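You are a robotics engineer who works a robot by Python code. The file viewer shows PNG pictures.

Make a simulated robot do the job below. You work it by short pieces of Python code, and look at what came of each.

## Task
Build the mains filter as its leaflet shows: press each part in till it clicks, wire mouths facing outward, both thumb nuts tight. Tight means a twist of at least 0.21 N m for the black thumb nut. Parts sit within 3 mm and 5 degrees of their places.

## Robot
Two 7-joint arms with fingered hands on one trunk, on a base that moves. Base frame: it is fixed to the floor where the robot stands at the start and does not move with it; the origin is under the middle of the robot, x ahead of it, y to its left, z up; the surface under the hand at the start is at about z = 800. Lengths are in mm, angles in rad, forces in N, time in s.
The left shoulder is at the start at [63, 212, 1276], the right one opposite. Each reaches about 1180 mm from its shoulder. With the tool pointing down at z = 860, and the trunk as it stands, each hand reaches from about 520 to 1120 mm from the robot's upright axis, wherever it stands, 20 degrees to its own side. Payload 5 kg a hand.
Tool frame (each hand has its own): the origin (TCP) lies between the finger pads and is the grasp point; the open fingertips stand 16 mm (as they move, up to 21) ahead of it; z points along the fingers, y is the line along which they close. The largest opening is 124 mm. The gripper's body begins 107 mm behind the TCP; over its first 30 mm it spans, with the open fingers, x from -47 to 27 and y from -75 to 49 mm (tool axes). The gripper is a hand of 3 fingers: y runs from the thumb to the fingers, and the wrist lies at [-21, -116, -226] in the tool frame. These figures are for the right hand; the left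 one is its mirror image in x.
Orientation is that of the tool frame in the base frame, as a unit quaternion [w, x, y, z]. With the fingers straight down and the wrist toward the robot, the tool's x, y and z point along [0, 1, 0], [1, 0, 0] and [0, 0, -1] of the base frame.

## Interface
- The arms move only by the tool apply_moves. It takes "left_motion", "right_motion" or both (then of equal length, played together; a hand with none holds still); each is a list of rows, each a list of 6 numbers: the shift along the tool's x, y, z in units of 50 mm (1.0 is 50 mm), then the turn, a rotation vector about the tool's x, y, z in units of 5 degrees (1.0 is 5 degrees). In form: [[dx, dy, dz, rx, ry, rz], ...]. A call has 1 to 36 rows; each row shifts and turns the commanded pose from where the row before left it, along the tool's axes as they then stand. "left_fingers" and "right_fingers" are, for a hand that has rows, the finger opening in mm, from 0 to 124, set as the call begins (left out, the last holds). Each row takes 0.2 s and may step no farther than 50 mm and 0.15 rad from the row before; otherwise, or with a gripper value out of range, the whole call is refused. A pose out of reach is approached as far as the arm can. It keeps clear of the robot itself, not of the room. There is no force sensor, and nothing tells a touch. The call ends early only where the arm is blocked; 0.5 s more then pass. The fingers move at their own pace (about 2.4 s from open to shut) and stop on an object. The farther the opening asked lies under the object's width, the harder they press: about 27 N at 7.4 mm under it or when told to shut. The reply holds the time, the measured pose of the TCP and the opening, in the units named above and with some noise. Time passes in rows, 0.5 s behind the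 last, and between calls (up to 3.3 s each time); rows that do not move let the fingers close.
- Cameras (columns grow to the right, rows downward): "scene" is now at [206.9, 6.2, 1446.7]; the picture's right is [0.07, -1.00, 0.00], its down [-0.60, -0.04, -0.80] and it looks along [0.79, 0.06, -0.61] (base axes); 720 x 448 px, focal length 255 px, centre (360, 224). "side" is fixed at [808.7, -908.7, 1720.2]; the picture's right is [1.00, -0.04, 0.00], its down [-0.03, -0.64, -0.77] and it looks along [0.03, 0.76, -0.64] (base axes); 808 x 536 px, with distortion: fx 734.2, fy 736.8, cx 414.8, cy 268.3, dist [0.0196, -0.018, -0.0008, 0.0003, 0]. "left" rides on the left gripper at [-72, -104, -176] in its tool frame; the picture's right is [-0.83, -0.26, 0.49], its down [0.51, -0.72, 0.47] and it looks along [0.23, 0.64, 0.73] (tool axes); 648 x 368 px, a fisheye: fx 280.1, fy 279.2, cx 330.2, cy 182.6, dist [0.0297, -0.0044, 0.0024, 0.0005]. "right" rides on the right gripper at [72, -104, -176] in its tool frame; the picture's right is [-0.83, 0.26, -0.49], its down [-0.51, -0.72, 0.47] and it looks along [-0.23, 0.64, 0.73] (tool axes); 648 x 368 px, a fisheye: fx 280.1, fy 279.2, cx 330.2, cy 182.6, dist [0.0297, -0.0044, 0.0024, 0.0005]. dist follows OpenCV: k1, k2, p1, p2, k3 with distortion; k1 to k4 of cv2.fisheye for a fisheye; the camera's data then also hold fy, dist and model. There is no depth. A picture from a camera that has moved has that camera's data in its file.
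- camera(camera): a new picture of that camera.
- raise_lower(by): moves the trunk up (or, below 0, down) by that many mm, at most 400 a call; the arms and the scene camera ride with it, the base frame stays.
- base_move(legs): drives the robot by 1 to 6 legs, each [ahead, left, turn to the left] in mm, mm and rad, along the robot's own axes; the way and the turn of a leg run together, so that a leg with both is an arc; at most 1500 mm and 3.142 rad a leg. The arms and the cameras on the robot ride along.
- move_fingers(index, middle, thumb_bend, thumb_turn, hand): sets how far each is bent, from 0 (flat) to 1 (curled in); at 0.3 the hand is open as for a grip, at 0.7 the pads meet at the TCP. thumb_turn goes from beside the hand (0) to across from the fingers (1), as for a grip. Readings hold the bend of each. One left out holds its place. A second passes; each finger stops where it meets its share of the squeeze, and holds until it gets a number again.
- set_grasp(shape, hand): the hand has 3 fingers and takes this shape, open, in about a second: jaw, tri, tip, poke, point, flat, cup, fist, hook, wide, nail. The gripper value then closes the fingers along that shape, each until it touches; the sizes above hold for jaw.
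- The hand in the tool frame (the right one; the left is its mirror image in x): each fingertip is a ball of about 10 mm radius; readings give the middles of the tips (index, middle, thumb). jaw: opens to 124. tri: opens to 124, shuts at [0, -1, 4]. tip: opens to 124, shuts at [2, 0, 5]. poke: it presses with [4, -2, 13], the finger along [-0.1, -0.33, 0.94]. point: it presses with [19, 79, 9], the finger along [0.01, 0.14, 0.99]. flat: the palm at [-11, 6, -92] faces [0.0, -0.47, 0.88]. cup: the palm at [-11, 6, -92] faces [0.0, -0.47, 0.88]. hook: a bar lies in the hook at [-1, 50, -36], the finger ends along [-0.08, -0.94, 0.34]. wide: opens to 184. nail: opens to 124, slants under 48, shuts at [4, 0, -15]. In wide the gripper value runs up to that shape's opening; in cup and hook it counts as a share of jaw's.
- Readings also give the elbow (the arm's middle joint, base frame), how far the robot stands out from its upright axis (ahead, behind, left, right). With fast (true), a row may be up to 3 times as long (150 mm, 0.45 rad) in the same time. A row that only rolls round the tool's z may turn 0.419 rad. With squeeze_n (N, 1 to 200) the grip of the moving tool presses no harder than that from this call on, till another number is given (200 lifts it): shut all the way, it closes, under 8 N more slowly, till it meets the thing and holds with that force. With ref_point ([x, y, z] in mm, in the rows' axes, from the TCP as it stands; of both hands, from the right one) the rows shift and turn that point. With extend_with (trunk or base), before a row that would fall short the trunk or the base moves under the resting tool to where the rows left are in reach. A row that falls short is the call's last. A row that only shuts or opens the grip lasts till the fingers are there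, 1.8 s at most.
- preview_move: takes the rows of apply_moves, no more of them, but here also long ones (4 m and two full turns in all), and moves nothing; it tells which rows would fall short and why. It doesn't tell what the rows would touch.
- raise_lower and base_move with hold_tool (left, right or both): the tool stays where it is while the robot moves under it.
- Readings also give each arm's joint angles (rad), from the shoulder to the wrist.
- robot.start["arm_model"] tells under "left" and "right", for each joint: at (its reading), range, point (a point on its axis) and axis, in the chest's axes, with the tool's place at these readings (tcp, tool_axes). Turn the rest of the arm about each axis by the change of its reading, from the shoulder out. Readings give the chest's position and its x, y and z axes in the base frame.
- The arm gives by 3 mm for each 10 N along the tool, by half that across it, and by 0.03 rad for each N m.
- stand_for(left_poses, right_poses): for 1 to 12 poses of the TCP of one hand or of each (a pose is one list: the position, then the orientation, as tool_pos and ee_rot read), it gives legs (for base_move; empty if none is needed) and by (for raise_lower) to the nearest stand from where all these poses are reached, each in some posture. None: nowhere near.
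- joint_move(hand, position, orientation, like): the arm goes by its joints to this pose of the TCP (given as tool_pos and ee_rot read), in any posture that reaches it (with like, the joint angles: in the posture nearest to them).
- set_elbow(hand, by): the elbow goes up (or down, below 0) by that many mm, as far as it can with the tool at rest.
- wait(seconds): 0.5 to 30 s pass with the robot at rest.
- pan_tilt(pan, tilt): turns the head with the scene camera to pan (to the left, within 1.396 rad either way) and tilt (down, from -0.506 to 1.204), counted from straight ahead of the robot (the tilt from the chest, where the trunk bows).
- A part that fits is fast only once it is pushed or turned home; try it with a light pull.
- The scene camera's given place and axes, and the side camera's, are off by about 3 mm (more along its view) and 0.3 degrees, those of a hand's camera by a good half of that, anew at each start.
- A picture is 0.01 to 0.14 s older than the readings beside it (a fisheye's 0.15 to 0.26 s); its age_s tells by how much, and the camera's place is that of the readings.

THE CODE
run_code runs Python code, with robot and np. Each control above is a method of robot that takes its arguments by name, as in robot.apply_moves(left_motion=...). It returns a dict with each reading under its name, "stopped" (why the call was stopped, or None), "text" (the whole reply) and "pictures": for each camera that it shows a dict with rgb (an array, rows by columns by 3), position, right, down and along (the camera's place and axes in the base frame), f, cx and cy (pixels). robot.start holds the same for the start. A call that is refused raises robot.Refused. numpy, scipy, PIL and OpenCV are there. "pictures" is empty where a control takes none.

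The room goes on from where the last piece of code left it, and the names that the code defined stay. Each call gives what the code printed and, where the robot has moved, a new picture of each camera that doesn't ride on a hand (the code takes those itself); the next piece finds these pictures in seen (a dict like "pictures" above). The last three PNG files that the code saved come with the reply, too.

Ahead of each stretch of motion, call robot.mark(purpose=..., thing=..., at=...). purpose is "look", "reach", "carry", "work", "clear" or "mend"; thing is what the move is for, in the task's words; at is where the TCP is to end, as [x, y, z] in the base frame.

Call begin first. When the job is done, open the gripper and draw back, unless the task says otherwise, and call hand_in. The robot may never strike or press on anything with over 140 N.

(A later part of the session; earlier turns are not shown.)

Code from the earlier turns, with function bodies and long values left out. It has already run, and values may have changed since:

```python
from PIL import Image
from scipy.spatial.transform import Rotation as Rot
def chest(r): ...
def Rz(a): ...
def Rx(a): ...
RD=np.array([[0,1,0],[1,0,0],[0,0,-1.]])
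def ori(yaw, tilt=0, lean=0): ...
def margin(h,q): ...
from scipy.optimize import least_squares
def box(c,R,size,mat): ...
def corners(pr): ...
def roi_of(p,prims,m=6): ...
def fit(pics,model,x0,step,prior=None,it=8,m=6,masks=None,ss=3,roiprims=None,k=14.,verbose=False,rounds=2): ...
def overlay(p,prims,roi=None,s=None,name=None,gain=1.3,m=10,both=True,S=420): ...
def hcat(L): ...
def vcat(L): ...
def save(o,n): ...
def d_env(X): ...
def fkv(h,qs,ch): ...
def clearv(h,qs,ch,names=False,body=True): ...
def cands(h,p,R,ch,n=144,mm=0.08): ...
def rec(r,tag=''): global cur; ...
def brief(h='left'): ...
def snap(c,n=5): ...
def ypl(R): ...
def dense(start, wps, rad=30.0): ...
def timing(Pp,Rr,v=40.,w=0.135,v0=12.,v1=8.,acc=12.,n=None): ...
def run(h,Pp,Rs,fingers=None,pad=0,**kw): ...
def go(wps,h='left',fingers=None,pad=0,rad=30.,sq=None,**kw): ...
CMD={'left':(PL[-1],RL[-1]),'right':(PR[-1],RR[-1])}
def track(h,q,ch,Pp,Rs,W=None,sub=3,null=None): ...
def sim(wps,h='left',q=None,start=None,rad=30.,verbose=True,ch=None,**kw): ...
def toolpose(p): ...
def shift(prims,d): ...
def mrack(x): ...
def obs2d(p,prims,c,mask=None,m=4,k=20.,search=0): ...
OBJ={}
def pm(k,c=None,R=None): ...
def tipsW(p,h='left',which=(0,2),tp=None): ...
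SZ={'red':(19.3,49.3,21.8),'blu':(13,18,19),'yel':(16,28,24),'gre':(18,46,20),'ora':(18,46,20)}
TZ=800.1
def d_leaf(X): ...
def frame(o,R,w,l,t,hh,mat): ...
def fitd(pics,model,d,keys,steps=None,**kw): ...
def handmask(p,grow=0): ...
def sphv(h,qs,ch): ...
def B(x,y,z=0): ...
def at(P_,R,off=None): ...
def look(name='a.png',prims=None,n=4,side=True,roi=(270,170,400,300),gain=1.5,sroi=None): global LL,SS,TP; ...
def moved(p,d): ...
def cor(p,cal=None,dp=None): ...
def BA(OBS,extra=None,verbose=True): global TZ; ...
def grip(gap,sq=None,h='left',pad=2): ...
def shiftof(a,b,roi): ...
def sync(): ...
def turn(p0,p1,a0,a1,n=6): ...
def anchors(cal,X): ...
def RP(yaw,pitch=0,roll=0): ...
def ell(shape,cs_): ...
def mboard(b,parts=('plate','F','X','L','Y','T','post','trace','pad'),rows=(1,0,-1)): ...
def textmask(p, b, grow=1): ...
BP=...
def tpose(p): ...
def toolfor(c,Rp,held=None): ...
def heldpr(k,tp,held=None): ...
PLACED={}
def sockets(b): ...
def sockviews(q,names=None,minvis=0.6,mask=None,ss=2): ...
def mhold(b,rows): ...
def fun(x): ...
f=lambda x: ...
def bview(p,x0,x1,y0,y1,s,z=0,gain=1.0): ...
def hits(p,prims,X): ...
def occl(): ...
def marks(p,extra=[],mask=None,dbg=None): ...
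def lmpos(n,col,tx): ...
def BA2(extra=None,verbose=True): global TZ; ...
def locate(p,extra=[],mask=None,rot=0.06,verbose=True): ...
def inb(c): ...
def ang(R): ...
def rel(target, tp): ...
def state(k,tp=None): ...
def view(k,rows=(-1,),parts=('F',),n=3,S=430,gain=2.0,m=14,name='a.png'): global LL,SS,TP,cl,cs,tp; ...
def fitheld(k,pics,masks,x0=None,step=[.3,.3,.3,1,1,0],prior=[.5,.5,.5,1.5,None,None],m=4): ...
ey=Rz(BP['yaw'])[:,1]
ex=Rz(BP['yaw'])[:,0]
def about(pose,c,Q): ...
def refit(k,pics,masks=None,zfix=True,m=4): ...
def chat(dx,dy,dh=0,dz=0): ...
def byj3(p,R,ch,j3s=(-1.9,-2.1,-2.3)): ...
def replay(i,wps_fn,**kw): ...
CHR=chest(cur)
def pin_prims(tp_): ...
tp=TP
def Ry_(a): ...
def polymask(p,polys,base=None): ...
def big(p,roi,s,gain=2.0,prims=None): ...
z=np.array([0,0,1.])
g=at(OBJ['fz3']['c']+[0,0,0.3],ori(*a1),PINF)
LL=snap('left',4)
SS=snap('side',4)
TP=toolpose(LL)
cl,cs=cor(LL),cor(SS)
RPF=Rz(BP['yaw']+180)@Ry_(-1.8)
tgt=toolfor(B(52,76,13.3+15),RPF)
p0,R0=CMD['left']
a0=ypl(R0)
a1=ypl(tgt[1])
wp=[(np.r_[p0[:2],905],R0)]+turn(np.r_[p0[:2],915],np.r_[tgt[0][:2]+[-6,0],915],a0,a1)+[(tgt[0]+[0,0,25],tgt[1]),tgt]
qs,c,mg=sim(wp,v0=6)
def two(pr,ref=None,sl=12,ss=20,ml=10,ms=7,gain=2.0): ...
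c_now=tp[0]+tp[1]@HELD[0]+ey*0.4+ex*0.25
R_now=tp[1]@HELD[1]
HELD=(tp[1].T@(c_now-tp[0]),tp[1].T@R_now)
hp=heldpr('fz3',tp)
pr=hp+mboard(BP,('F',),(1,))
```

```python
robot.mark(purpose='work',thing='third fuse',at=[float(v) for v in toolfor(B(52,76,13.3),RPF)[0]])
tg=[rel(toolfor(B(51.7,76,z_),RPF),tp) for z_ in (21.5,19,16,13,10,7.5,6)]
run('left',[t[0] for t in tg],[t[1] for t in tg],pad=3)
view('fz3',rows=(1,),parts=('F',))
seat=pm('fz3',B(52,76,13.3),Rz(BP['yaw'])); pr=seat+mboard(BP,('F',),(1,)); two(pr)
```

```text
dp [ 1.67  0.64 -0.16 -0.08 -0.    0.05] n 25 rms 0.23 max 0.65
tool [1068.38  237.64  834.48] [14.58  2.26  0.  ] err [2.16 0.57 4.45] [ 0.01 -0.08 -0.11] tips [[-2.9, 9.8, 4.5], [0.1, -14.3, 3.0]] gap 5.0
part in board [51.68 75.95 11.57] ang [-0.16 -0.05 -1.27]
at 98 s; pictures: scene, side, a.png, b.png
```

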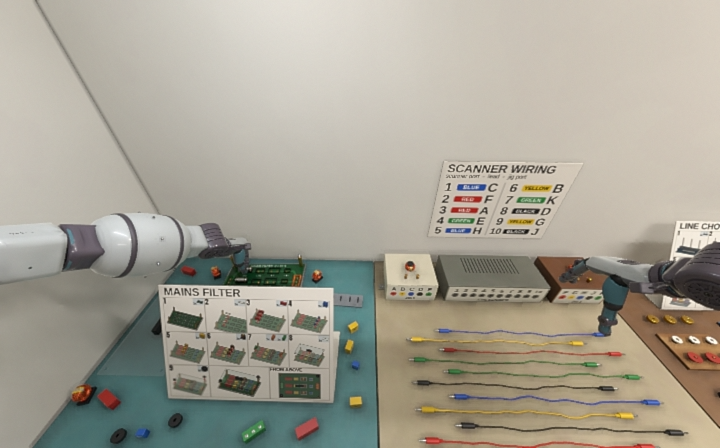

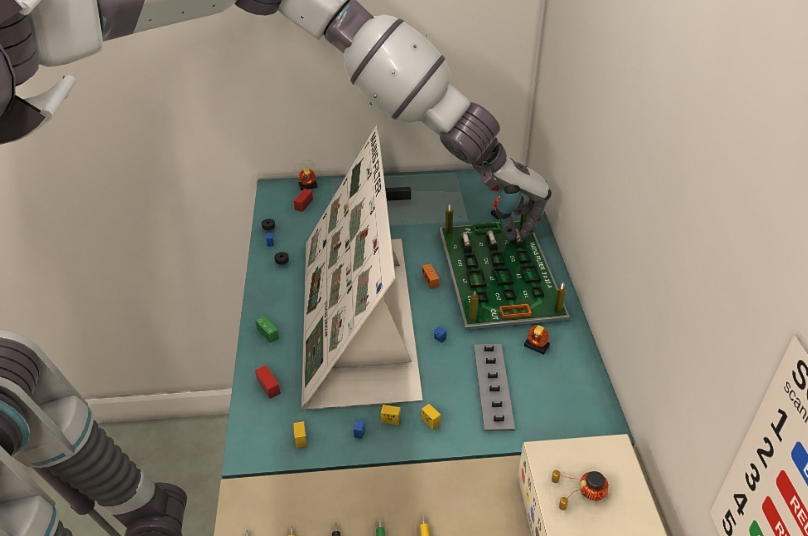

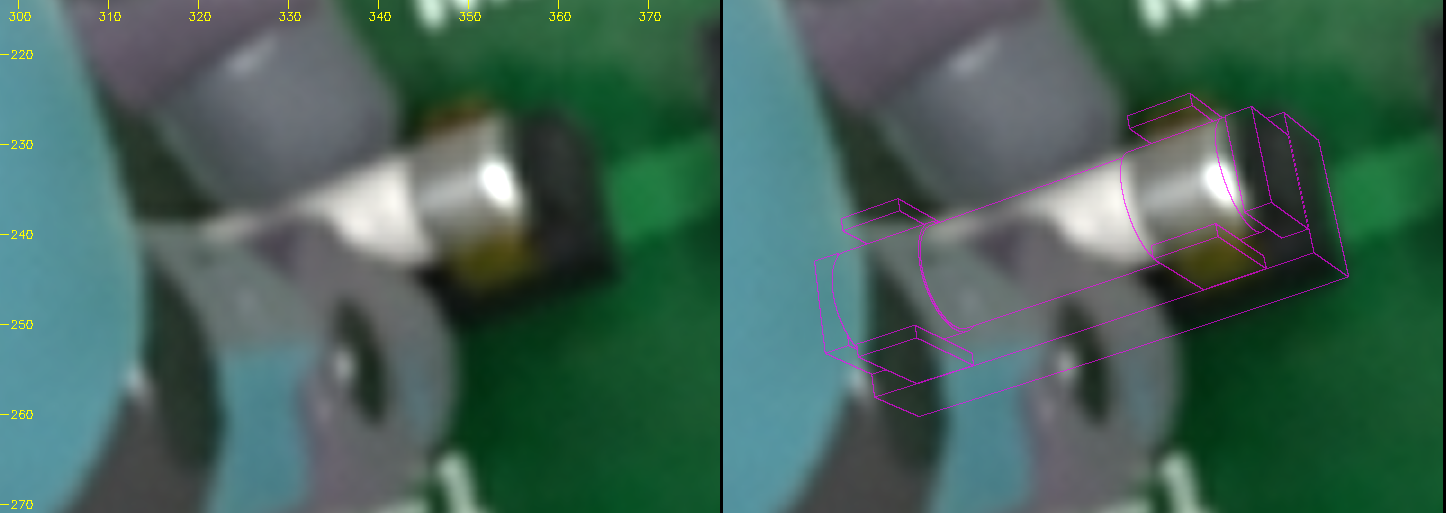

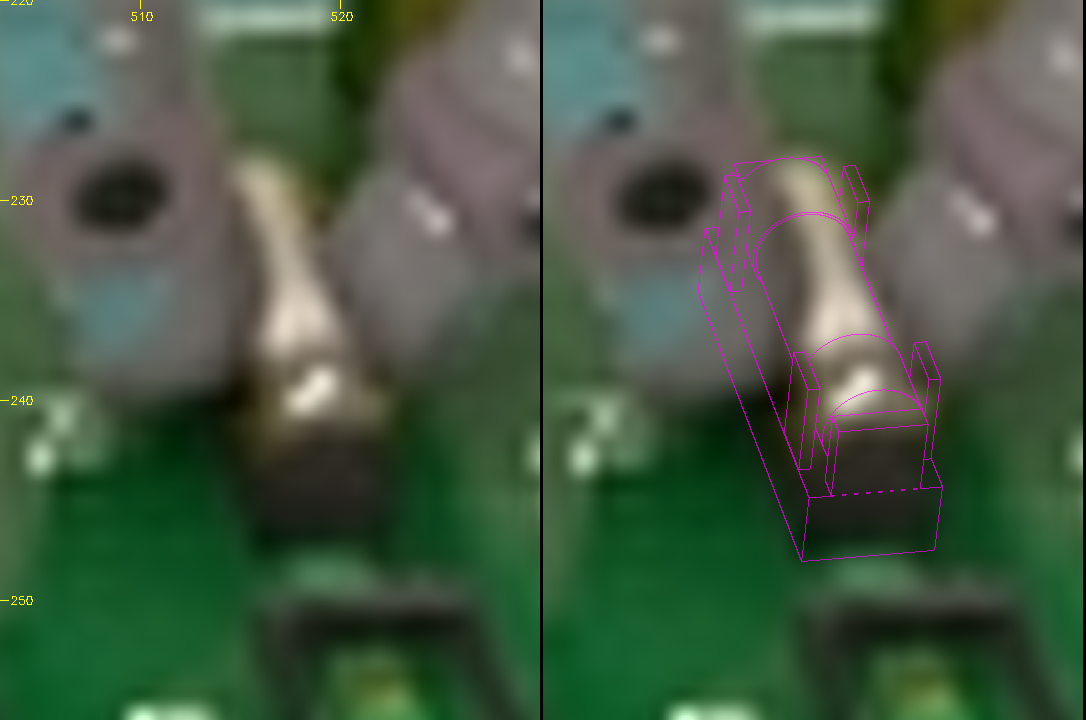

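```python
p0,R0=CMD['left']
zs=[-0.7,2.5,6,8,9]
run('left',[p0+z*d for d in zs],[R0]*len(zs),pad=3)
view('fz3',rows=(1,),parts=('F',)); two(pr)
PLACED['F1']=seat
allf=PLACED['F1']+PLACED['F2']+PLACED['F3']
save(overlay(cs,allf,roi=roi_of(cs,allf,6),S=420,gain=1.6),'c.png')
```

```text
dp [ 1.84  0.16 -0.7   0.04  0.02 -0.01] n 26 rms 0.22 max 0.55
tool [1068.29  237.83  836.41] [14.52  2.4   0.08] err [ 2.06  0.76 -2.61] [-0.05  0.06 -0.03] tips [[-2.9, 9.8, 4.5], [0.6, -14.2, 4.1]] gap 2.5
part in board [51.59 76.13 13.51] ang [-0.22  0.06 -1.4 ]
at 99 s; pictures: scene, side, a.png, b.png, c.png
```

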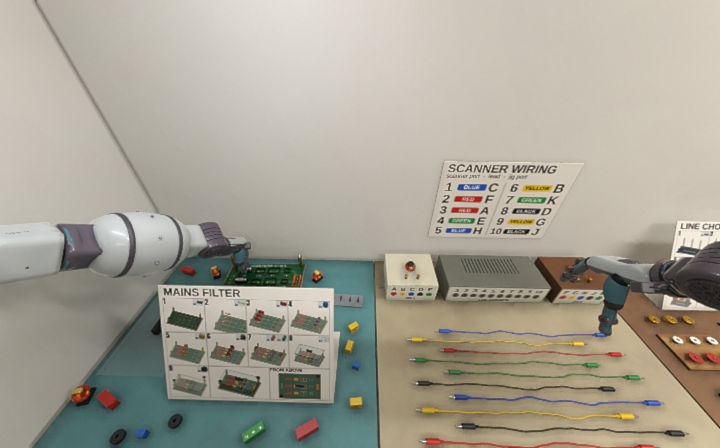

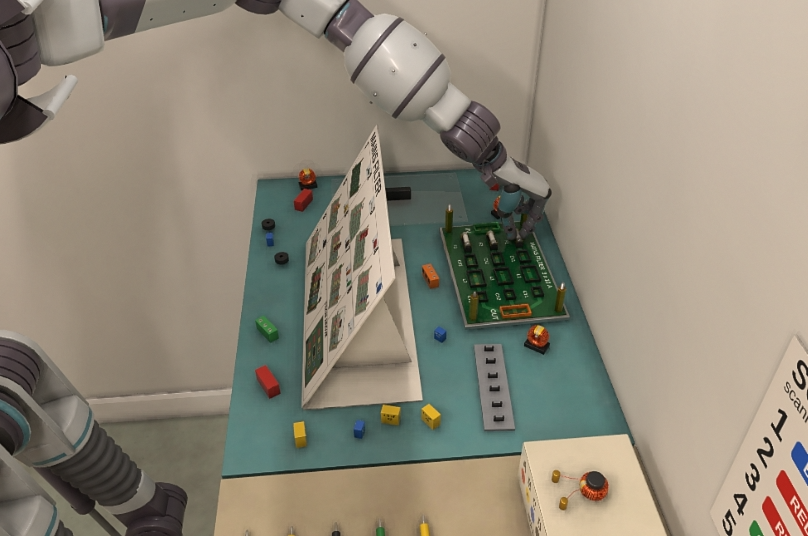

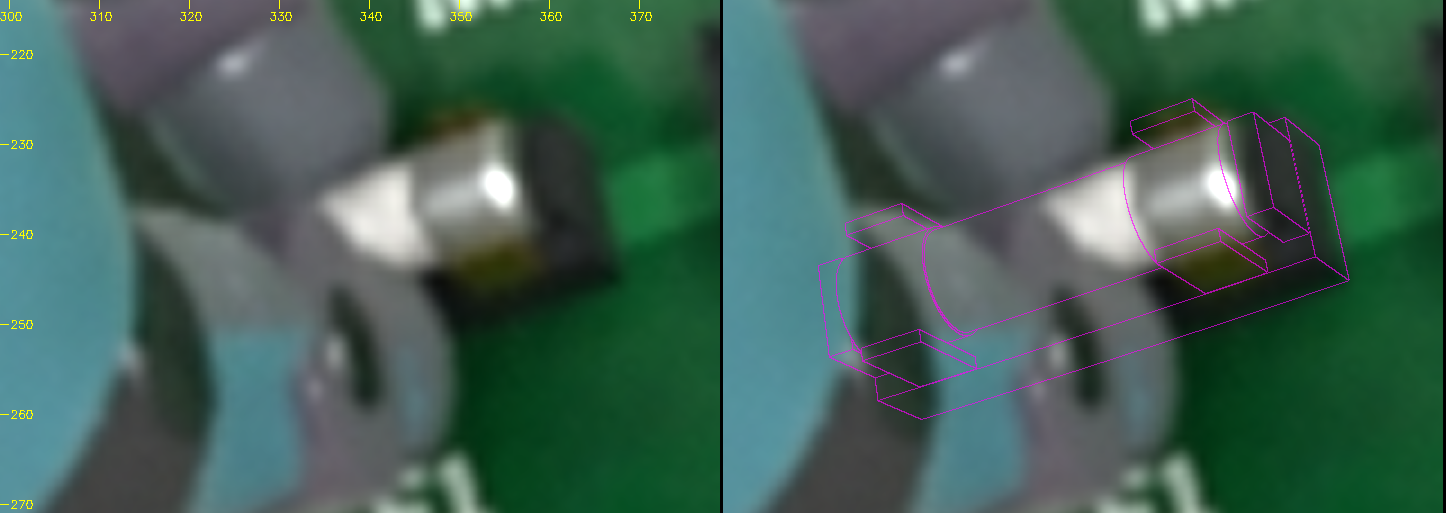

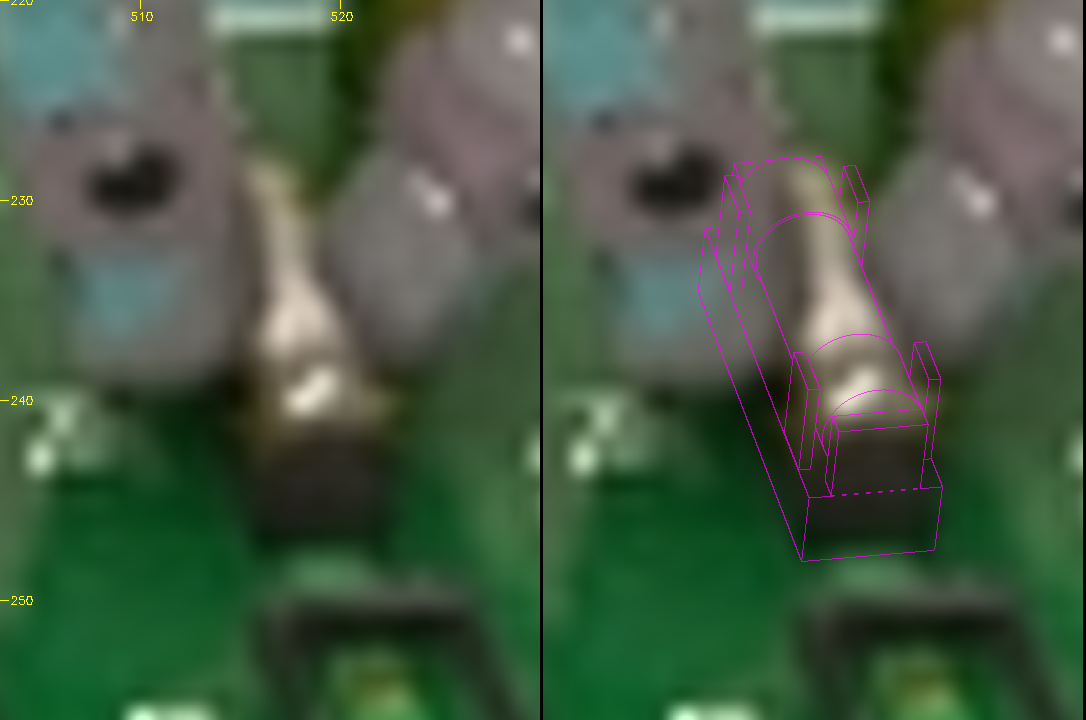

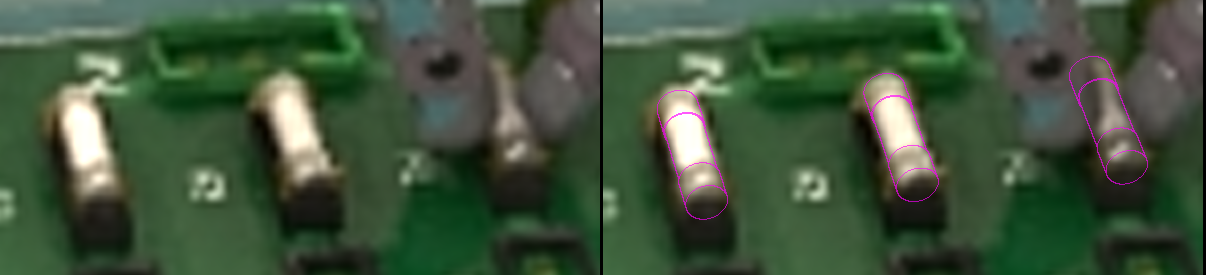

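```python
import time, os
print(os.cpu_count())
t0=time.time(); sim([(CMD['left'][0]+[0,-300,80],CMD['left'][1])]); print(time.time()-t0)
print(robot.start['arm_model']['left'])
```

```text
2
rows 10 minclr 26 pip/Bwall @0 [1066.  220.  843.] | end clr 41 pip/Bwall | margin 0.51 @0 | dq 0.06 err 0.0 | qend [ 1.68  0.71 -1.96  1.68  0.8  -1.05  1.57]
0.058333635330200195
{'at': [0.9238, 0.40771, -0.10385, 2.22303, 0.42516, -1.99334, 0.35413], 'range': [[-1.15192, 2.96706], [-0.40143, 2.56563], [-2.56563, 2.56563], [0.03491, 2.51327], [-2.86234, 2.86234], [-2.00713, 2.00713], [-3.00197, 3.00197]], 'point': [[20.0, 127.9, 0.0], [20.0, 211.7, 0.0], [125.1, 268.6, -79.4], [393.1, 398.0, -237.1], [436.0, 362.5, -102.4], [453.4, 267.6, 182.0], [501.5, 267.6, 155.2]], 'axis': [[0.0, -1.0, 0.0], [0.6028, 0.0, 0.7979], [-0.7325, -0.3965, 0.5534], [0.2522, -0.9131, -0.3204], [-0.058, 0.3163, -0.9469], [-0.1688, -0.9379, -0.3029], [-0.8736, 0.0, 0.4866]], 'slides': [False, False, False, False, False, False, False], 'tcp': [650.6, 246.2, 22.6], 'tool_axes': [[0.0, 1.0, -0.0001], [0.9144, 0.0, 0.4049], [0.4049, -0.0001, -0.9144]]}
at 99 s; pictures: none, as the robot has not moved
```

```python
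from scipy.interpolate import BSpline
def bsN(k,n):
    t=np.r_[[0]*3,np.linspace(0,1,k-2),[1]*3]; return BSpline(t,np.eye(k),3)(np.linspace(0,1,n))
def oriv(A):
    A=np.asarray(A,float); s=A.shape[:-1]; A=A.reshape(-1,3)
    R=Rot.from_euler('z',A[:,:1],degrees=True).as_matrix()@RD@Rot.from_euler('x',A[:,1:2],degrees=True).as_matrix()@Rot.from_euler('y',-A[:,2:3],degrees=True).as_matrix()
    return R.reshape(*s,3,3)
def ang3(R):
    # exact inverse of ori()
    s=least_squares(lambda a:Rot.from_matrix(ori(*a)@R.T).as_rotvec(),ypl(R)); return s.x
def trackv(q0,ch,P_,R_,sub=2,h='left'):
    m,n=P_.shape[:2]; q=np.tile(np.array(q0,float),(m,1)); out=np.zeros((m,n,7)); err=np.zeros((m,n))
    for i in range(n):
        for k in range(sub):
            p,R,pts,axs=fkv(h,q,ch); J=np.concatenate([np.cross(axs,p[:,None]-pts)/1000,axs],2).transpose(0,2,1)
            D=R_[:,i]@R.transpose(0,2,1); w=0.5*np.stack([D[:,2,1]-D[:,1,2],D[:,0,2]-D[:,2,0],D[:,1,0]-D[:,0,1]],1)
            e=np.c_[(P_[:,i]-p)/1000,w]
            dq=(J.transpose(0,2,1)@np.linalg.solve(J@J.transpose(0,2,1)+1e-5*np.eye(6),e[...,None]))[...,0]
            q=q+np.clip(dq,-.5,.5)
        out[:,i]=q; err[:,i]=np.linalg.norm(e[:,:3],axis=1)*1000
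    return out,err
DONE=set(['fz1','fz2','fz3'])
LOOSE={'ch1':(1060,-42,24,844),'ch2':(1050,350,24,844),'ch3':(634,473,24,844),'handle':(830,405,35,840)}
def lowobs(skip=()):
    o=[(*B(s*78,t*127,0)[:2],6,883 if s*t<0 else 877) for s in(-1,1) for t in(-1,1)]
    for k,v in OBJ.items():
        if k in DONE or k in skip or k[:2]=='fz' or k in LOOSE: continue
        if k[:3] in SZ: s=SZ[k[:3]]; o.append((*v['c'][:2],np.hypot(s[0],s[1])/2,TZ+s[2]))
        elif k[:3]=='nut': o.append((*v['c'][:2],13,TZ+11))
    o+=[v for k,v in LOOSE.items() if k not in DONE and k not in skip]
    for k,v in PLACED.items():
        if k in skip: continue
        C_=np.concatenate([corners(p) for p in v]); c=C_.mean(0); L_=np.ptp((C_-c)@ey); W_=np.ptp((C_-c)@ex)
        if L_>1.5*W_: o+=[(*(c+ey*d*(L_-W_)/2)[:2],W_*0.6,C_[:,2].max()) for d in(-1,0,1)]
        else: o.append((*c[:2],np.hypot(L_,W_)/2,C_[:,2].max()))
    return np.array(o,float)
def d_low(X,O):
    dr=np.linalg.norm(X[:,None,:2]-O[None,:,:2],axis=2)-O[None,:,2]; dz=X[:,None,2]-O[None,:,3]
    return (np.hypot(np.maximum(dr,0),np.maximum(dz,0))+np.minimum(np.maximum(dr,dz),0)).min(1)
def tipsph(gap,held=None):
    s=[(-2,gap/2+9,5,12),(0,-gap/2-10,3,12),(-3,gap/2*0.8+27,-14,11),(0,-gap/2*0.8-22,-18,13),(16,32,-35,14)]
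    return np.array(s+(held or []),float)
def heldsph(k,held=None):
    t,Rh=held or HELD; s=SZ[k[:3]] if k[:3] in SZ else {'ch':(24,38,42),'nu':(26,26,11)}[k[:2]]
    r=max(s[0],s[2])/2*1.2; n=3 if s[1]>1.6*s[0] else 1
    return [(*(t+Rh@[0,d*max(s[1]/2-r*0.7,0),0]),r) for d in((-1,0,1) if n==3 else (-1,1))]
def evalpath(P_,A_,q0,ch,S_,O,cdes=25,ldes=14,nl=(0,0)):
    m,n=P_.shape[:2]; R_=oriv(A_); qs,err=trackv(q0,ch,P_,R_); Q=qs.reshape(-1,7)
    c=clearv('left',Q,ch).reshape(m,n); mg=margin('left',Q).reshape(m,n)
    X=(P_[:,:,None]+np.einsum('mnij,kj->mnki',R_,S_[:,:3])).reshape(-1,3); rr=np.tile(S_[:,3],m*n)
    cl_=(d_low(X,O)-rr).reshape(m,n,-1).min(2); ce=(d_env(X)[:,[0,1,2,4]].min(1)-rr).reshape(m,n,-1).min(2)
    cz=(X[:,2]-rr-np.where(np.abs(inb_v(X)[:,:2]/[100,148]).max(1)<1,824,TZ+5)).reshape(m,n,-1).min(2)
    return qs,err,np.minimum(c,ce),np.minimum(cl_,cz),mg
def inb_v(X): return (X-B(0,0,0))@Rz(BP['yaw'])
def optpath(p0,a0,p1,a1,q0,ch,S_,skip=(),up=(25,25),init=None,gens=40,pop=48,cdes=28,ldes=16,seed=0,nv=2,qgoal=None,verbose=True,sig=1.0):
    p0=np.array(p0,float);p1=np.array(p1,float); a0=np.array(a0,float);a1=np.array(a1,float); O=lowobs(skip)
    s0=np.r_[p0+[0,0,up[0]],a0]; s1=np.r_[p1+[0,0,up[1]],a1]; k=4+nv; N=bsN(k,34); fr=np.linspace(0,1,nv+2)[1:-1]
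    def ctrl(X):
        m=len(X); C=np.zeros((m,k,6)); C[:,0]=s0; C[:,1]=s0; C[:,1,2]+=np.abs(X[:,0])+12; C[:,-1]=s1; C[:,-2]=s1; C[:,-2,2]+=np.abs(X[:,1])+12
        C[:,2:-2]=s0+(s1-s0)*fr[:,None]+X[:,2:].reshape(m,nv,6); return C
    def paths(X):
        Y=np.einsum('nk,mkd->mnd',N,ctrl(X)); m=len(X)
        return np.concatenate([np.tile(np.r_[p0,a0],(m,1,1)),Y,np.tile(np.r_[p1,a1],(m,1,1))],1)
    def cost(X,full=False):
        Y=paths(X); qs,err,c,cl_,mg=evalpath(Y[...,:3],Y[...,3:],q0,ch,S_,O)
        d=np.diff(Y,axis=1); dl=np.linalg.norm(d[...,:3],axis=2); da=np.linalg.norm(d[...,3:],axis=2)*np.pi/180*296
        L_=np.maximum(dl,da).sum(1)*0.6+dl.sum(1)*0.4+da.sum(1)*0.25+np.abs(np.diff(qs,axis=1)).sum((1,2))*12
        ds=np.minimum(np.linalg.norm(Y[...,:3]-s0[:3],axis=2),np.linalg.norm(Y[...,:3]-s1[:3],axis=2)); ld=np.minimum(ldes,2+ds*0.3); ld[:,0]=ld[:,-1]=-99
        pen=(np.maximum(cdes-c,0)**2).sum(1)*0.12+(np.maximum(12-c,0)**2).sum(1)*1.5+(np.maximum(ld-cl_,0)**2).sum(1)*0.6+(np.maximum(0.25-mg,0)**2).sum(1)*2500+(np.maximum(qs[...,5]+0.35,0)**2).sum(1)*2500+(np.maximum(0.6-qs[...,3],0)**2).sum(1)*2500+(np.maximum(-2.2-qs[...,2],0)**2).sum(1)*1500+np.maximum(err-3,0).sum(1)*5
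        if qgoal is not None: pen=pen+qgoal(qs[:,-1])
        return (L_+pen,Y,qs,c,cl_,mg) if full else L_+pen
    rng=np.random.default_rng(seed); sd=np.r_[25,25,np.tile([60,60,50,15,7,7],nv)].astype(float)
    mu=np.r_[40,40,np.tile([0,0,70,0,0,0],nv)].astype(float) if init is None else np.array(init,float)
    D=len(mu); Cv=np.eye(D)*sig**2; ne=pop//4; w=np.log(ne+.5)-np.log(np.arange(1,ne+1)); w/=w.sum(); bx,bc=mu,cost(mu[None])[0]
    for g_ in range(gens):
        Z=rng.multivariate_normal(np.zeros(D),Cv,pop); X=mu+Z*sd; f=cost(X); i=np.argsort(f)[:ne]
        if f[i[0]]<bc: bx,bc=X[i[0]],f[i[0]]
        mu=w@X[i]; Cv=0.72*Cv+0.28*(Z[i].T*w)@Z[i]
    f,Y,qs,c,cl_,mg=cost(bx[None],True); Y=Y[0]
    res=dict(x=bx,cost=f[0],Y=Y,qs=qs[0],c=c[0],cl=cl_[0],mg=mg[0],C=ctrl(bx[None])[0],p0=p0,p1=p1,a0=a0,a1=a1)
    if verbose: print('cost %.0f len %.0f zmax %.0f | clr min %.0f end %.0f low %.0f | margin %.2f J6max %.2f | qend'%(f[0],np.linalg.norm(np.diff(Y[:,:3],axis=0),axis=1).sum(),Y[:,2].max(),c.min(),c[0,-1],cl_[0,2:-2].min(),mg.min(),qs[0,:,5].max()),qs[0,-1])
    return res
def wps_of(res,endz=0,n=120):
    C=res['C']; Y=bsN(len(C),n)@C; w=[(y[:3],R) for y,R in zip(Y,oriv(Y[:,3:]))]
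    e=(res['p1']+[0,0,endz],ori(*res['a1']))
    return w+[e] if e[0][2]<w[-1][0][2]-0.01 else w
ch=chest(cur)
def scr(P_,yaw,tilts=(0,),leans=(-20,-10,0,10,20),ch=None,zoff=0):
    ch=ch or chest(cur)
    for t in tilts:
        print('  yaw %6.1f tilt %2d:'%(yaw,t),' | '.join('%3d: %s'%(l,byj3(*at(P_,ori(yaw,t,l)),ch,(-1.7,-1.9,-2.15))) for l in leans))
for k in('red3','red2','red1'):
    o=OBJ[k]; print(k)
    for d in(0,90,-90,-180,180):
        if -185<o['yaw']+d<165: scr(np.r_[o['c'][:2],TZ+16],o['yaw']+d+3)
for nm,x_ in(('F1',52),('F2',0),('F3',-52)):
    print(nm)
    for y_ in(8.5,-171.5,-82,98): scr(B(x_,76,16),y_,tilts=(0,4) if y_ in(8.5,) else (0,))
```

```text
red3
  yaw  -10.4 tilt  0: -20:  10/ 12/ 15 1.1 | -10: -16/-16/-15 1.0 |   0: -50/-49/-46 0.8 |  10: -83/-82/  - 0.5 |  20:       --      
  yaw   79.6 tilt  0: -20: -42/-42/-42 0.5 | -10: -15/-15/-15 0.8 |   0:   6/  6/  6 1.0 |  10:   4/  4/  4 1.1 |  20:   3/  3/  3 1.2
  yaw -100.4 tilt  0: -20:       --       | -10:       --       |   0:       --       |  10:       --       |  20:       --      
red2
  yaw  -19.2 tilt  0: -20: -26/-26/-22 2.0 | -10: -34/-34/-31 1.9 |   0:   -/-53/-53 1.8 |  10:   -/  -/-75 1.7 |  20:   -/  -/  - 1.6
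  yaw   70.8 tilt  0: -20:   -/  -/-20 2.0 | -10:   -/  -/-23 2.1 |   0: -24/  -/-24 2.1 |  10:   -/  -/-23 2.1 |  20: -22/-23/-22 2.1
  yaw -109.2 tilt  0: -20:   -/  -/  - 1.5 | -10:   -/  -/  - 1.5 |   0:   -/  -/  - 1.5 |  10:   -/-61/-61 1.5 |  20: -49/-49/-48 1.4
  yaw  160.8 tilt  0: -20: -21/  -/-19 1.6 | -10:   -/  -/  - 1.7 |   0:       --       |  10:   -/  -/-12 1.9 |  20:   -/  -/  - 1.9
red1
  yaw   33.7 tilt  0: -20:   -/  -/  - 2.3 | -10:   -/  -/  - 2.4 |   0:   -/  -/ 31 2.4 |  10:       --       |  20:       --      
  yaw  123.7 tilt  0: -20: -16/-16/-16 2.1 | -10:  -7/ -7/ -7 2.1 |   0:  24/ 24/ 24 2.2 |  10:   -/ 52/ 51 2.2 |  20:   -/  -/ 44 2.2
  yaw  -56.3 tilt  0: -20:       --       | -10:  36/ 40/ 41 2.5 |   0:  28/ 31/ 36 2.4 |  10:  25/ 28/ 30 2.3 |  20:  23/ 23/ 23 2.3
  yaw -146.3 tilt  0: -20:  40/ 40/ 41 2.2 | -10:  25/ 25/ 25 2.2 |   0:   6/  6/  7 2.1 |  10: -15/-15/-15 2.1 |  20: -39/-39/-38 2.0
F1
  yaw    8.5 tilt  0: -20:  -4/  9/ 22 1.5 | -10:  -3/ 11/ 24 1.4 |   0:  -2/ 10/ 22 1.4 |  10:   4/ 14/ 23 1.4 |  20:  17/ 21/ 26 1.3
  yaw    8.5 tilt  4: -20:   8/ 21/ 21 1.4 | -10:  10/ 22/ 22 1.4 |   0:   9/ 21/ 22 1.4 |  10:  13/ 23/ 23 1.3 |  20:  23/ 24/ 24 1.3
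  yaw -171.5 tilt  0: -20:       --       | -10:       --       |   0:       --       |  10:       --       |  20:       --      
  yaw  -82.0 tilt  0: -20:  43/ 50/ 59 1.1 | -10:  48/ 48/ 48 0.9 |   0:  16/ 15/ 13 0.6 |  10:       --       |  20:       --      
  yaw   98.0 tilt  0: -20: -80/-80/-80 0.7 | -10: -53/-53/-53 1.0 |   0: -22/-22/-22 1.2 |  10:  10/ 10/ 10 1.3 |  20:  -5/ 11/ 31 1.4
F2
  yaw    8.5 tilt  0: -20: -20/-11/  6 1.6 | -10: -13/ -5/ 12 1.6 |   0:  -5/  1/ 11 1.6 |  10:   8/ 11/ 16 1.5 |  20:  23/ 25/ 27 1.5
  yaw    8.5 tilt  4: -20: -12/ -2/ 16 1.6 | -10:  -7/  2/ 20 1.6 |   0:  -1/  7/ 18 1.5 |  10:  13/ 18/ 26 1.5 |  20:  25/ 28/ 33 1.4
  yaw -171.5 tilt  0: -20: -27/-28/-28 0.3 | -10:       --       |   0:       --       |  10: -36/-35/-35 0.6 |  20: -41/-41/-41 0.6
  yaw  -82.0 tilt  0: -20:  36/ 41/ 46 1.3 | -10:  45/ 51/ 60 1.1 |   0:  50/ 59/ 67 1.0 |  10:  29/ 28/ 26 0.7 |  20:       --      
  yaw   98.0 tilt  0: -20: -28/-28/-28 1.0 | -10:  -1/ -1/ -1 1.2 |   0:  21/ 30/ 30 1.4 |  10:   0/ 15/ 32 1.5 |  20: -27/-13/  1 1.6
F3
  yaw    8.5 tilt  0: -20: -22/-17/-10 1.8 | -10: -17/-13/-10 1.7 |   0: -16/-13/-13 1.7 |  10: -13/-13/-13 1.7 |  20:  -5/ -5/ -5 1.6
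  yaw    8.5 tilt  4: -20:  -9/ -3/  4 1.7 | -10:  -5/ -1/  3 1.7 |   0:  -8/ -3/ -1 1.7 |  10:  -2/ -1/ -3 1.6 |  20:   4/  3/  3 1.6
  yaw -171.5 tilt  0: -20:       --       | -10:   -/  -/  - 0.9 |   0:  19/ 20/ 20 0.9 |  10:  13/ 13/ 14 1.0 |  20:   7/  7/  8 0.9
  yaw  -82.0 tilt  0: -20:  31/ 33/ 38 1.4 | -10:  41/ 45/ 51 1.3 |   0:  43/ 49/ 58 1.2 |  10:  45/ 56/ 66 1.0 |  20:  43/ 42/ 40 0.8
  yaw   98.0 tilt  0: -20:  24/ 24/ 24 1.2 | -10:  16/ 32/ 51 1.4 |   0:   0/ 14/ 27 1.5 |  10: -21/-11/  8 1.6 |  20: -35/-27/-11 1.7
at 99 s; pictures: none, as the robot has not moved
```

```python
def bestj(p,R,ch,j3=(-2.2,-1.5),mm=0.15):
    qs,c=cands('left',p,R,ch,144,mm)
    if not len(qs): return -99,None,''
    m=(qs[:,5]<-0.3)&(qs[:,0]>0)&(qs[:,2]>j3[0])&(qs[:,2]<j3[1])&(qs[:,3]>0.55)
    if not m.any(): return -99,None,''
    qs=qs[m]; c,nm=clearv('left',qs,ch,True); i=c.argmax(); return c[i],qs[i],nm[i]
def grid(P_,a,dxs=(0,-100,-200),dys=(50,0,-75,-150,-225),dh=0,j3=(-2.2,-1.5)):
    p,R=at(P_,ori(*a))
    print('  %s dh%d:'%(np.round(a),dh),' | '.join(' '.join('%3.0f'%bestj(p,R,chat(dx,dy,dh),j3)[0] for dy in dys) for dx in dxs))
BASE=np.array([311.2,-251.3]); print(CHR[0])
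P_=np.r_[OBJ['red2']['c'][:2],TZ+16]; print('red2')
for a in([-19,0,-20],[-19,0,-25],[71,0,0],[71,0,10],[161,0,0],[-199,0,0],[-199,0,10],[-199,0,-10]):
    grid(P_,a)
for a in([-19,0,-20],[71,0,0],[161,0,0]):
    print(a,bestj(*at(P_,ori(*a)),chat(0,-150)))
    grid(P_,a,j3=(-2.4,0.5))
```

```text
[ 307.8 -251.7 1372.2]
red2
  [-19   0 -20] dh0: -67 -22 -99 -99  54 | -75 -99 -99 -99 -99 | -73 -99 -99 -99 -99
  [-19   0 -25] dh0: -67 -17  34 -99 -99 | -75 -26 -99 -99 -99 | -73 -25 -99 -99 -99
  [71  0  0] dh0: -70 -20  46  46  46 | -68 -99  46 -99 -99 | -52  -8  46  46  46
  [71  0 10] dh0: -70 -19  43  43  43 | -72 -99  43  43  43 | -62 -17  43  43  43
  [161   0   0] dh0: -99 -99 -99  23  20 | -99 -99 -99  22  19 | -99 -99  23  20 -99
  [-199    0    0] dh0: -99 -99 -99  23  20 | -99 -99 -99  22  19 | -99 -99  23  20 -99
  [-199    0   10] dh0: -53 -99 -99 -99 -99 | -99 -99 -99 -99   8 | -99 -99 -99   9   5
  [-199    0  -10] dh0: -99 -99  24  24  24 | -99 -99  24  24  24 | -99  24  24  24 -99
[-19, 0, -20] (-99, None, '')
  [-19   0 -20] dh0: -60 -17  27  46  54 | -74 -99 -99 -99 -99 |  43  43  44  46  55
[71, 0, 0] (np.float64(45.91867967729873), array([ 0.85,  1.73, -1.6 ,  1.79,  0.49, -0.77,  2.12]), 'pip/Lwall')
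  [71  0  0] dh0: -69 -18  46  46  46 | -67 -21  46  46 -99 |  46  46  46  46  46
[161, 0, 0] (np.float64(22.69832918237077), array([ 1.62,  1.46, -2.19,  1.44,  1.44, -1.45,  2.84]), 'wrist/leaflet')
  [161   0   0] dh0: -99 -99 -99  23  20 | -99 -99 -99  22  19 | -99 -99  23  20 -99
at 99 s; pictures: none, as the robot has not moved
```

```python
def skew(w): return np.degrees(np.arctan2(np.interp(w,[10,13,16,20,28,50],[3.8,3.0,2.6,2.3,1.8,1.5]),w+17.5))
PINB=np.array([-1.1,-1.6,4.3])
def pori(yawp,w,tilt,lean): # hand orientation for a pinch across a face whose normal has heading yawp
    return Rz(yawp)@RD@Rx(tilt)@Ry_(-lean)@Rz(-skew(w))
print(ang3(pori(0,19,0,0)),ang3(pori(0,19,2,-24)), pori(0,19,2,-24)@np.array([-2.3,36.5,0])/36.6)
def near(a,ref): a=np.array(a); a[0]+=360*np.round((ref-a[0])/360); return a
def chain(steps,q,p,a,ch,verbose=True,**kw):
    out=[]
    for nm,P_,R_,yw,S_,skip in steps:
        p1=P_-R_@PINB; a1=near(ang3(R_),yw)
        if verbose: print('%-10s'%nm,end=' ')
        r=optpath(p,a,p1,a1,q,ch,S_,skip,verbose=verbose,**kw); out.append(r); q=r['qs'][-1]; p=p1; a=a1
    return out
def HS(k,R_,yawp,hz):
    # spheres of a part held at height hz over its base
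    return heldsph(k,(PINB+R_.T@[0,0,SZ[k[:3]][2]/2-hz],R_.T@Rz(yawp)))
q0=np.array(cur['left_joint angles']); p0=CMD['left'][0]; a0=ang3(CMD['left'][1]); ch=chest(cur)
t0=time.time()
for tl,ln in((2,-21),(2,-25)):
    o=OBJ['red3']; R1=pori(o['yaw'],19.3,tl,ln); R2=pori(BP['yaw'],19.3,tl,ln)
    rs=chain([('red3',np.r_[o['c'][:2],TZ+16],R1,-10,tipsph(34),('red3','F1')),('F1',B(52,76,16),R2,8,tipsph(17,HS('red3',R1,o['yaw'],16)),('red3','F1'))],q0,p0,a0,ch)
    for r in rs: print(clearv('left',r['qs'][-1:],ch,True))
print(time.time()-t0)
```

```text
[ 3.72  0.   -0.  ] [  3.4    0.48 -24.07] [ 1.    0.   -0.03]
red3       cost 507 len 309 zmax 894 | clr min 16 end 20 low 15 | margin 0.41 J6max -0.24 | qend [ 1.58  1.05 -2.16  1.08  1.24 -0.24  0.21]
F1         cost 505 len 310 zmax 896 | clr min 16 end 20 low 15 | margin 0.41 J6max -0.24 | qend [ 1.59  0.91 -2.05  1.45  0.64 -0.88  1.16]
(array([19.63]), ['bulge/Lwall'])
(array([19.84]), ['bulge/leaflet'])
red3       cost 424 len 309 zmax 894 | clr min 24 end 27 low 15 | margin 0.39 J6max -0.28 | qend [ 1.57  1.06 -2.14  1.12  0.9  -0.28  0.5 ]
F1         cost 423 len 309 zmax 895 | clr min 19 end 19 low 16 | margin 0.40 J6max -0.28 | qend [ 1.6   0.88 -2.07  1.45  0.6  -0.94  1.17]
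(array([27.34]), ['bulge/Lwall'])
(array([19.33]), ['bulge/leaflet'])
35.94986963272095
at 99 s; pictures: none, as the robot has not moved
```

```python
PINB=np.array([-1.1,-0.8,4.3])
def exe(res,endz=0,fingers=None,pad=3,lead=0,sq=None,v=42.,v0=8.,v1=8.,minclr=10,**kw):
    w=wps_of(res,endz); Pp,Rs=timing(*dense(CMD['left'],w,0),v=v,v0=v0,v1=v1,**kw)
    ch=chest(cur); qs=track('left',cur['left_joint angles'],ch,Pp,Rs); c,nm=clearv('left',qs,ch,True); mg=margin('left',qs)
    print('rows',len(Pp),'minclr %.0f %s margin %.2f dq %.2f'%(c.min(),nm[c.argmin()],mg.min(),np.abs(np.diff(qs,axis=0)).max()),'pred',qs[-1])
    assert c.min()>minclr and mg.min()>0.08
    if lead: Pp=np.r_[[CMD['left'][0]+[0,0,0.3*(i+1)] for i in range(lead)],Pp]; Rs=np.r_[[CMD['left'][1]]*lead,Rs]
    r=run('left',Pp,Rs,fingers,pad,**({} if sq is None else {'squeeze_n':sq})); brief(); return r
def here(): return np.array(cur['left_joint angles']),CMD['left'][0].copy(),near(ang3(CMD['left'][1]),YAW),chest(cur)
def plan1(P_,R_,yw,S_,skip,pin=None,**kw):
    q,p,a,ch=here(); return optpath(p,a,P_-R_@(PINB if pin is None else pin),near(ang3(R_),yw),q,ch,S_,skip,**kw)
def mk(purpose,thing,p): robot.mark(purpose=purpose,thing=thing,at=[round(float(v),1) for v in p])
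def seeobj(k,pr=None,n=4,ml=22,ms=12,gain=1.8):
    global LL,SS,TP,cl,cs,tp
    LL=snap('left',n); SS=snap('side',n); TP=toolpose(LL); tp=TP; cl,cs=cor(LL),cor(SS)
    print('tool',TP[0],ang3(TP[1]),'err',TP[0]-CMD['left'][0],'tips',cur['left_fingertips'][::2],'gap',cur['left_finger_gap'])
    pr=pr or pm(k); two(pr,ml=ml,ms=ms,gain=gain)
YAW=14
o=OBJ['red3']; R1=pori(o['yaw'],19.3,1,-25); G=np.r_[o['c'][:2],TZ+17]
res=plan1(G,R1,-10,tipsph(32),('red3','F1'),up=(22,28))
mk('reach','red fuse cover',res['p1'])
exe(res,endz=26,fingers=30,lead=1); YAW=-10
seeobj('red3')
```

```text
cost 436 len 308 zmax 891 | clr min 22 end 26 low 16 | margin 0.38 J6max -0.26 | qend [ 1.57  1.07 -2.15  1.13  0.84 -0.26  0.57]
rows 10 minclr 23 bulge/Lwall margin 0.37 dq 0.17 pred [ 1.64  1.09 -2.18  1.18  0.88 -0.29  0.52]
t 103.2 stop None | left [1052.8, 463.0, 848.0] gap 31.3 q [ 1.61  1.1  -2.13  1.17  0.93 -0.3   0.46] E [564.5, 376.5, 1319.4] clr 23 bulge/Lwall chest [309.1, -250.3, 1371.5]
tool [1051.    460.93  847.56] [-10.01  -0.15 -24.83] err [-2.8  -0.71 -1.71] tips [[-1.2, 24.8, 5.3], [-0.5, -25.6, 3.5]] gap 31.3
at 103 s; pictures: scene, side, a.png, b.png
```

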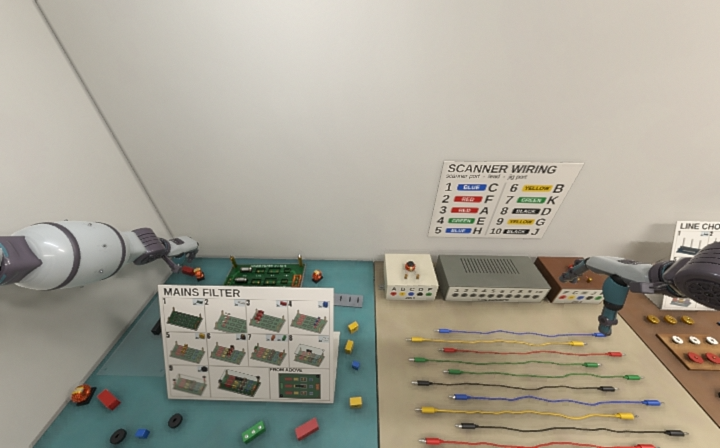

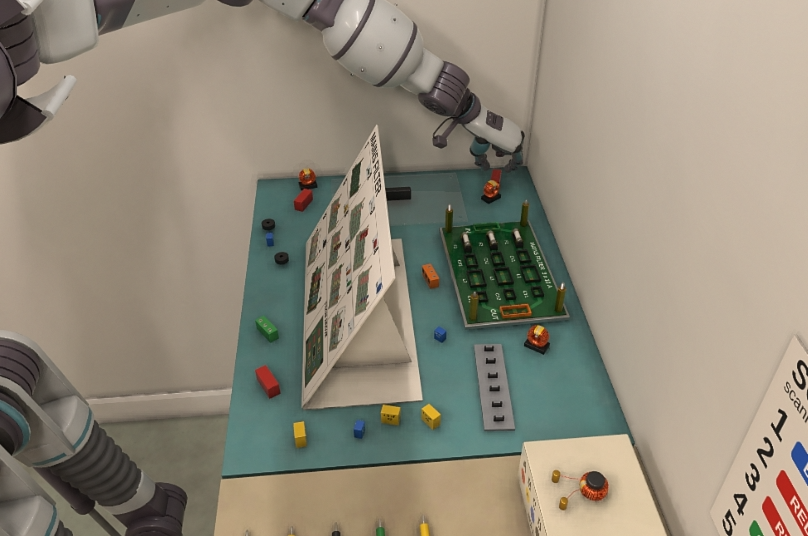

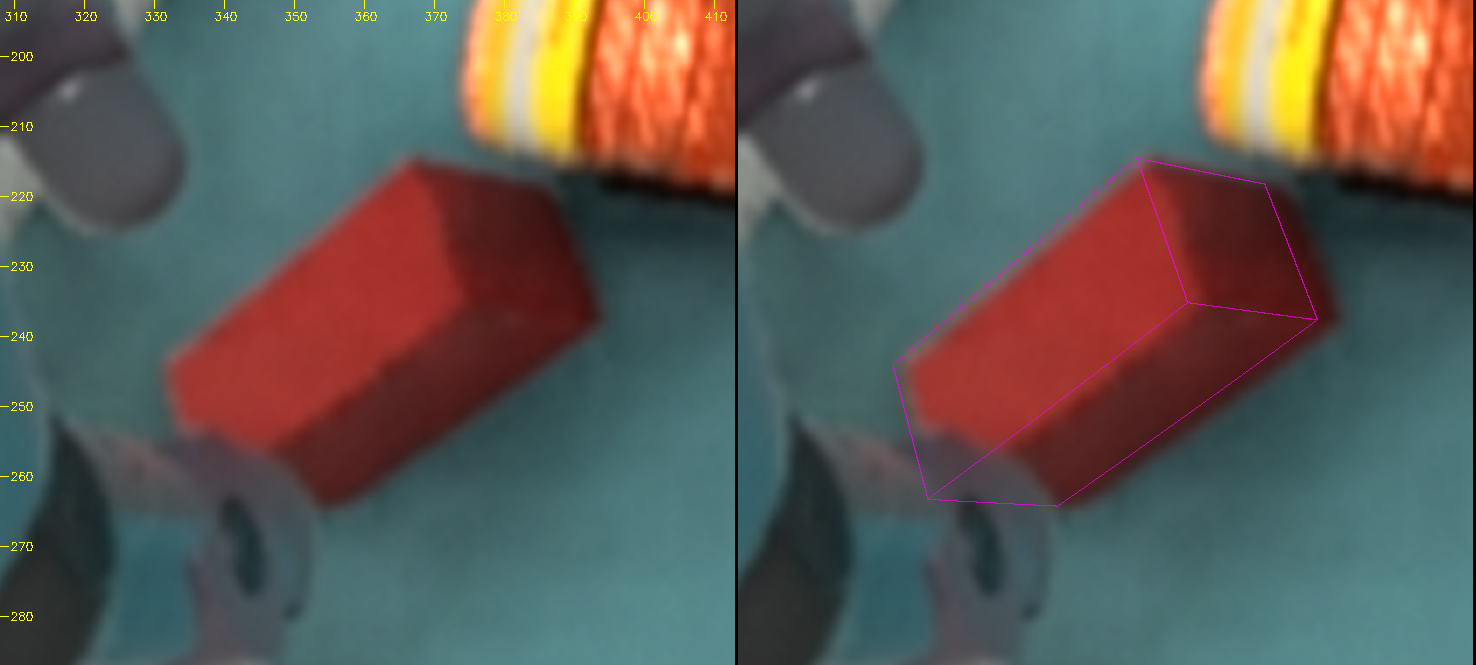

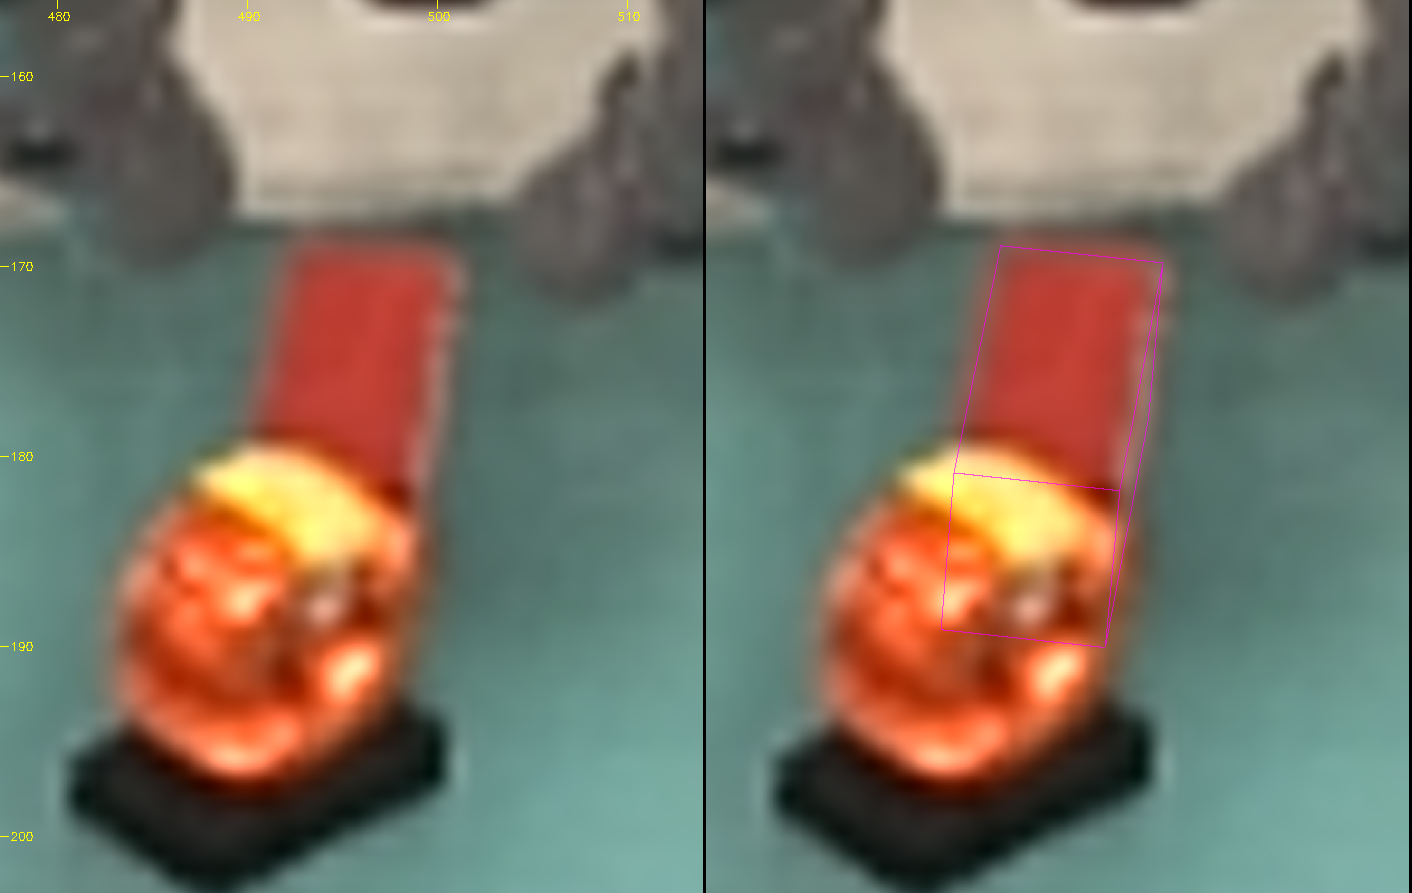

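```python
d=locate(LL); cl=cor(LL); tp=tpose(LL); print(tp[0],ang3(tp[1]))
ml=polymask(LL,[[(370,180),(430,180),(430,228),(392,220),(374,214)]],handmask(LL))
ms=polymask(SS,[[(480,178),(497,178),(500,182),(503,200),(480,200)],[(470,150),(490,150),(490,175),(470,175)],[(503,150),(520,150),(520,175),(503,175)]])
o=OBJ['red3']
x,s_,_=fit([cl,cs],lambda x:[box(x[:3]+[0,0,x[6]/2],Rz(x[3]),x[4:7],'red')],[*o['c'][:2],TZ,o['yaw'],*SZ['red']],[.3,.3,.3,1,.3,.3,.3],masks=[ml,ms],m=5)
print(x,s_)
pr=[box(x[:3]+[0,0,x[6]/2],Rz(x[3]),x[4:7],'red')]; two(pr,ml=15,ms=8,gain=1.8)
Image.fromarray(LL['rgb']).resize((1296,736),Image.LANCZOS).save('c.png')
```

```text
dp [ 2.53  0.88  0.45  0.01 -0.01  0.02] n 4 rms 0.07 max 0.12
[1053.51  461.87  848.05] [ -9.98  -0.16 -24.84]
[1052.96  461.37  801.33  -13.72   19.57   50.18   23.97] [0.25 0.33 0.46 0.31 0.2  0.55 0.4 ]
at 103 s; pictures: a.png, b.png, c.png
```

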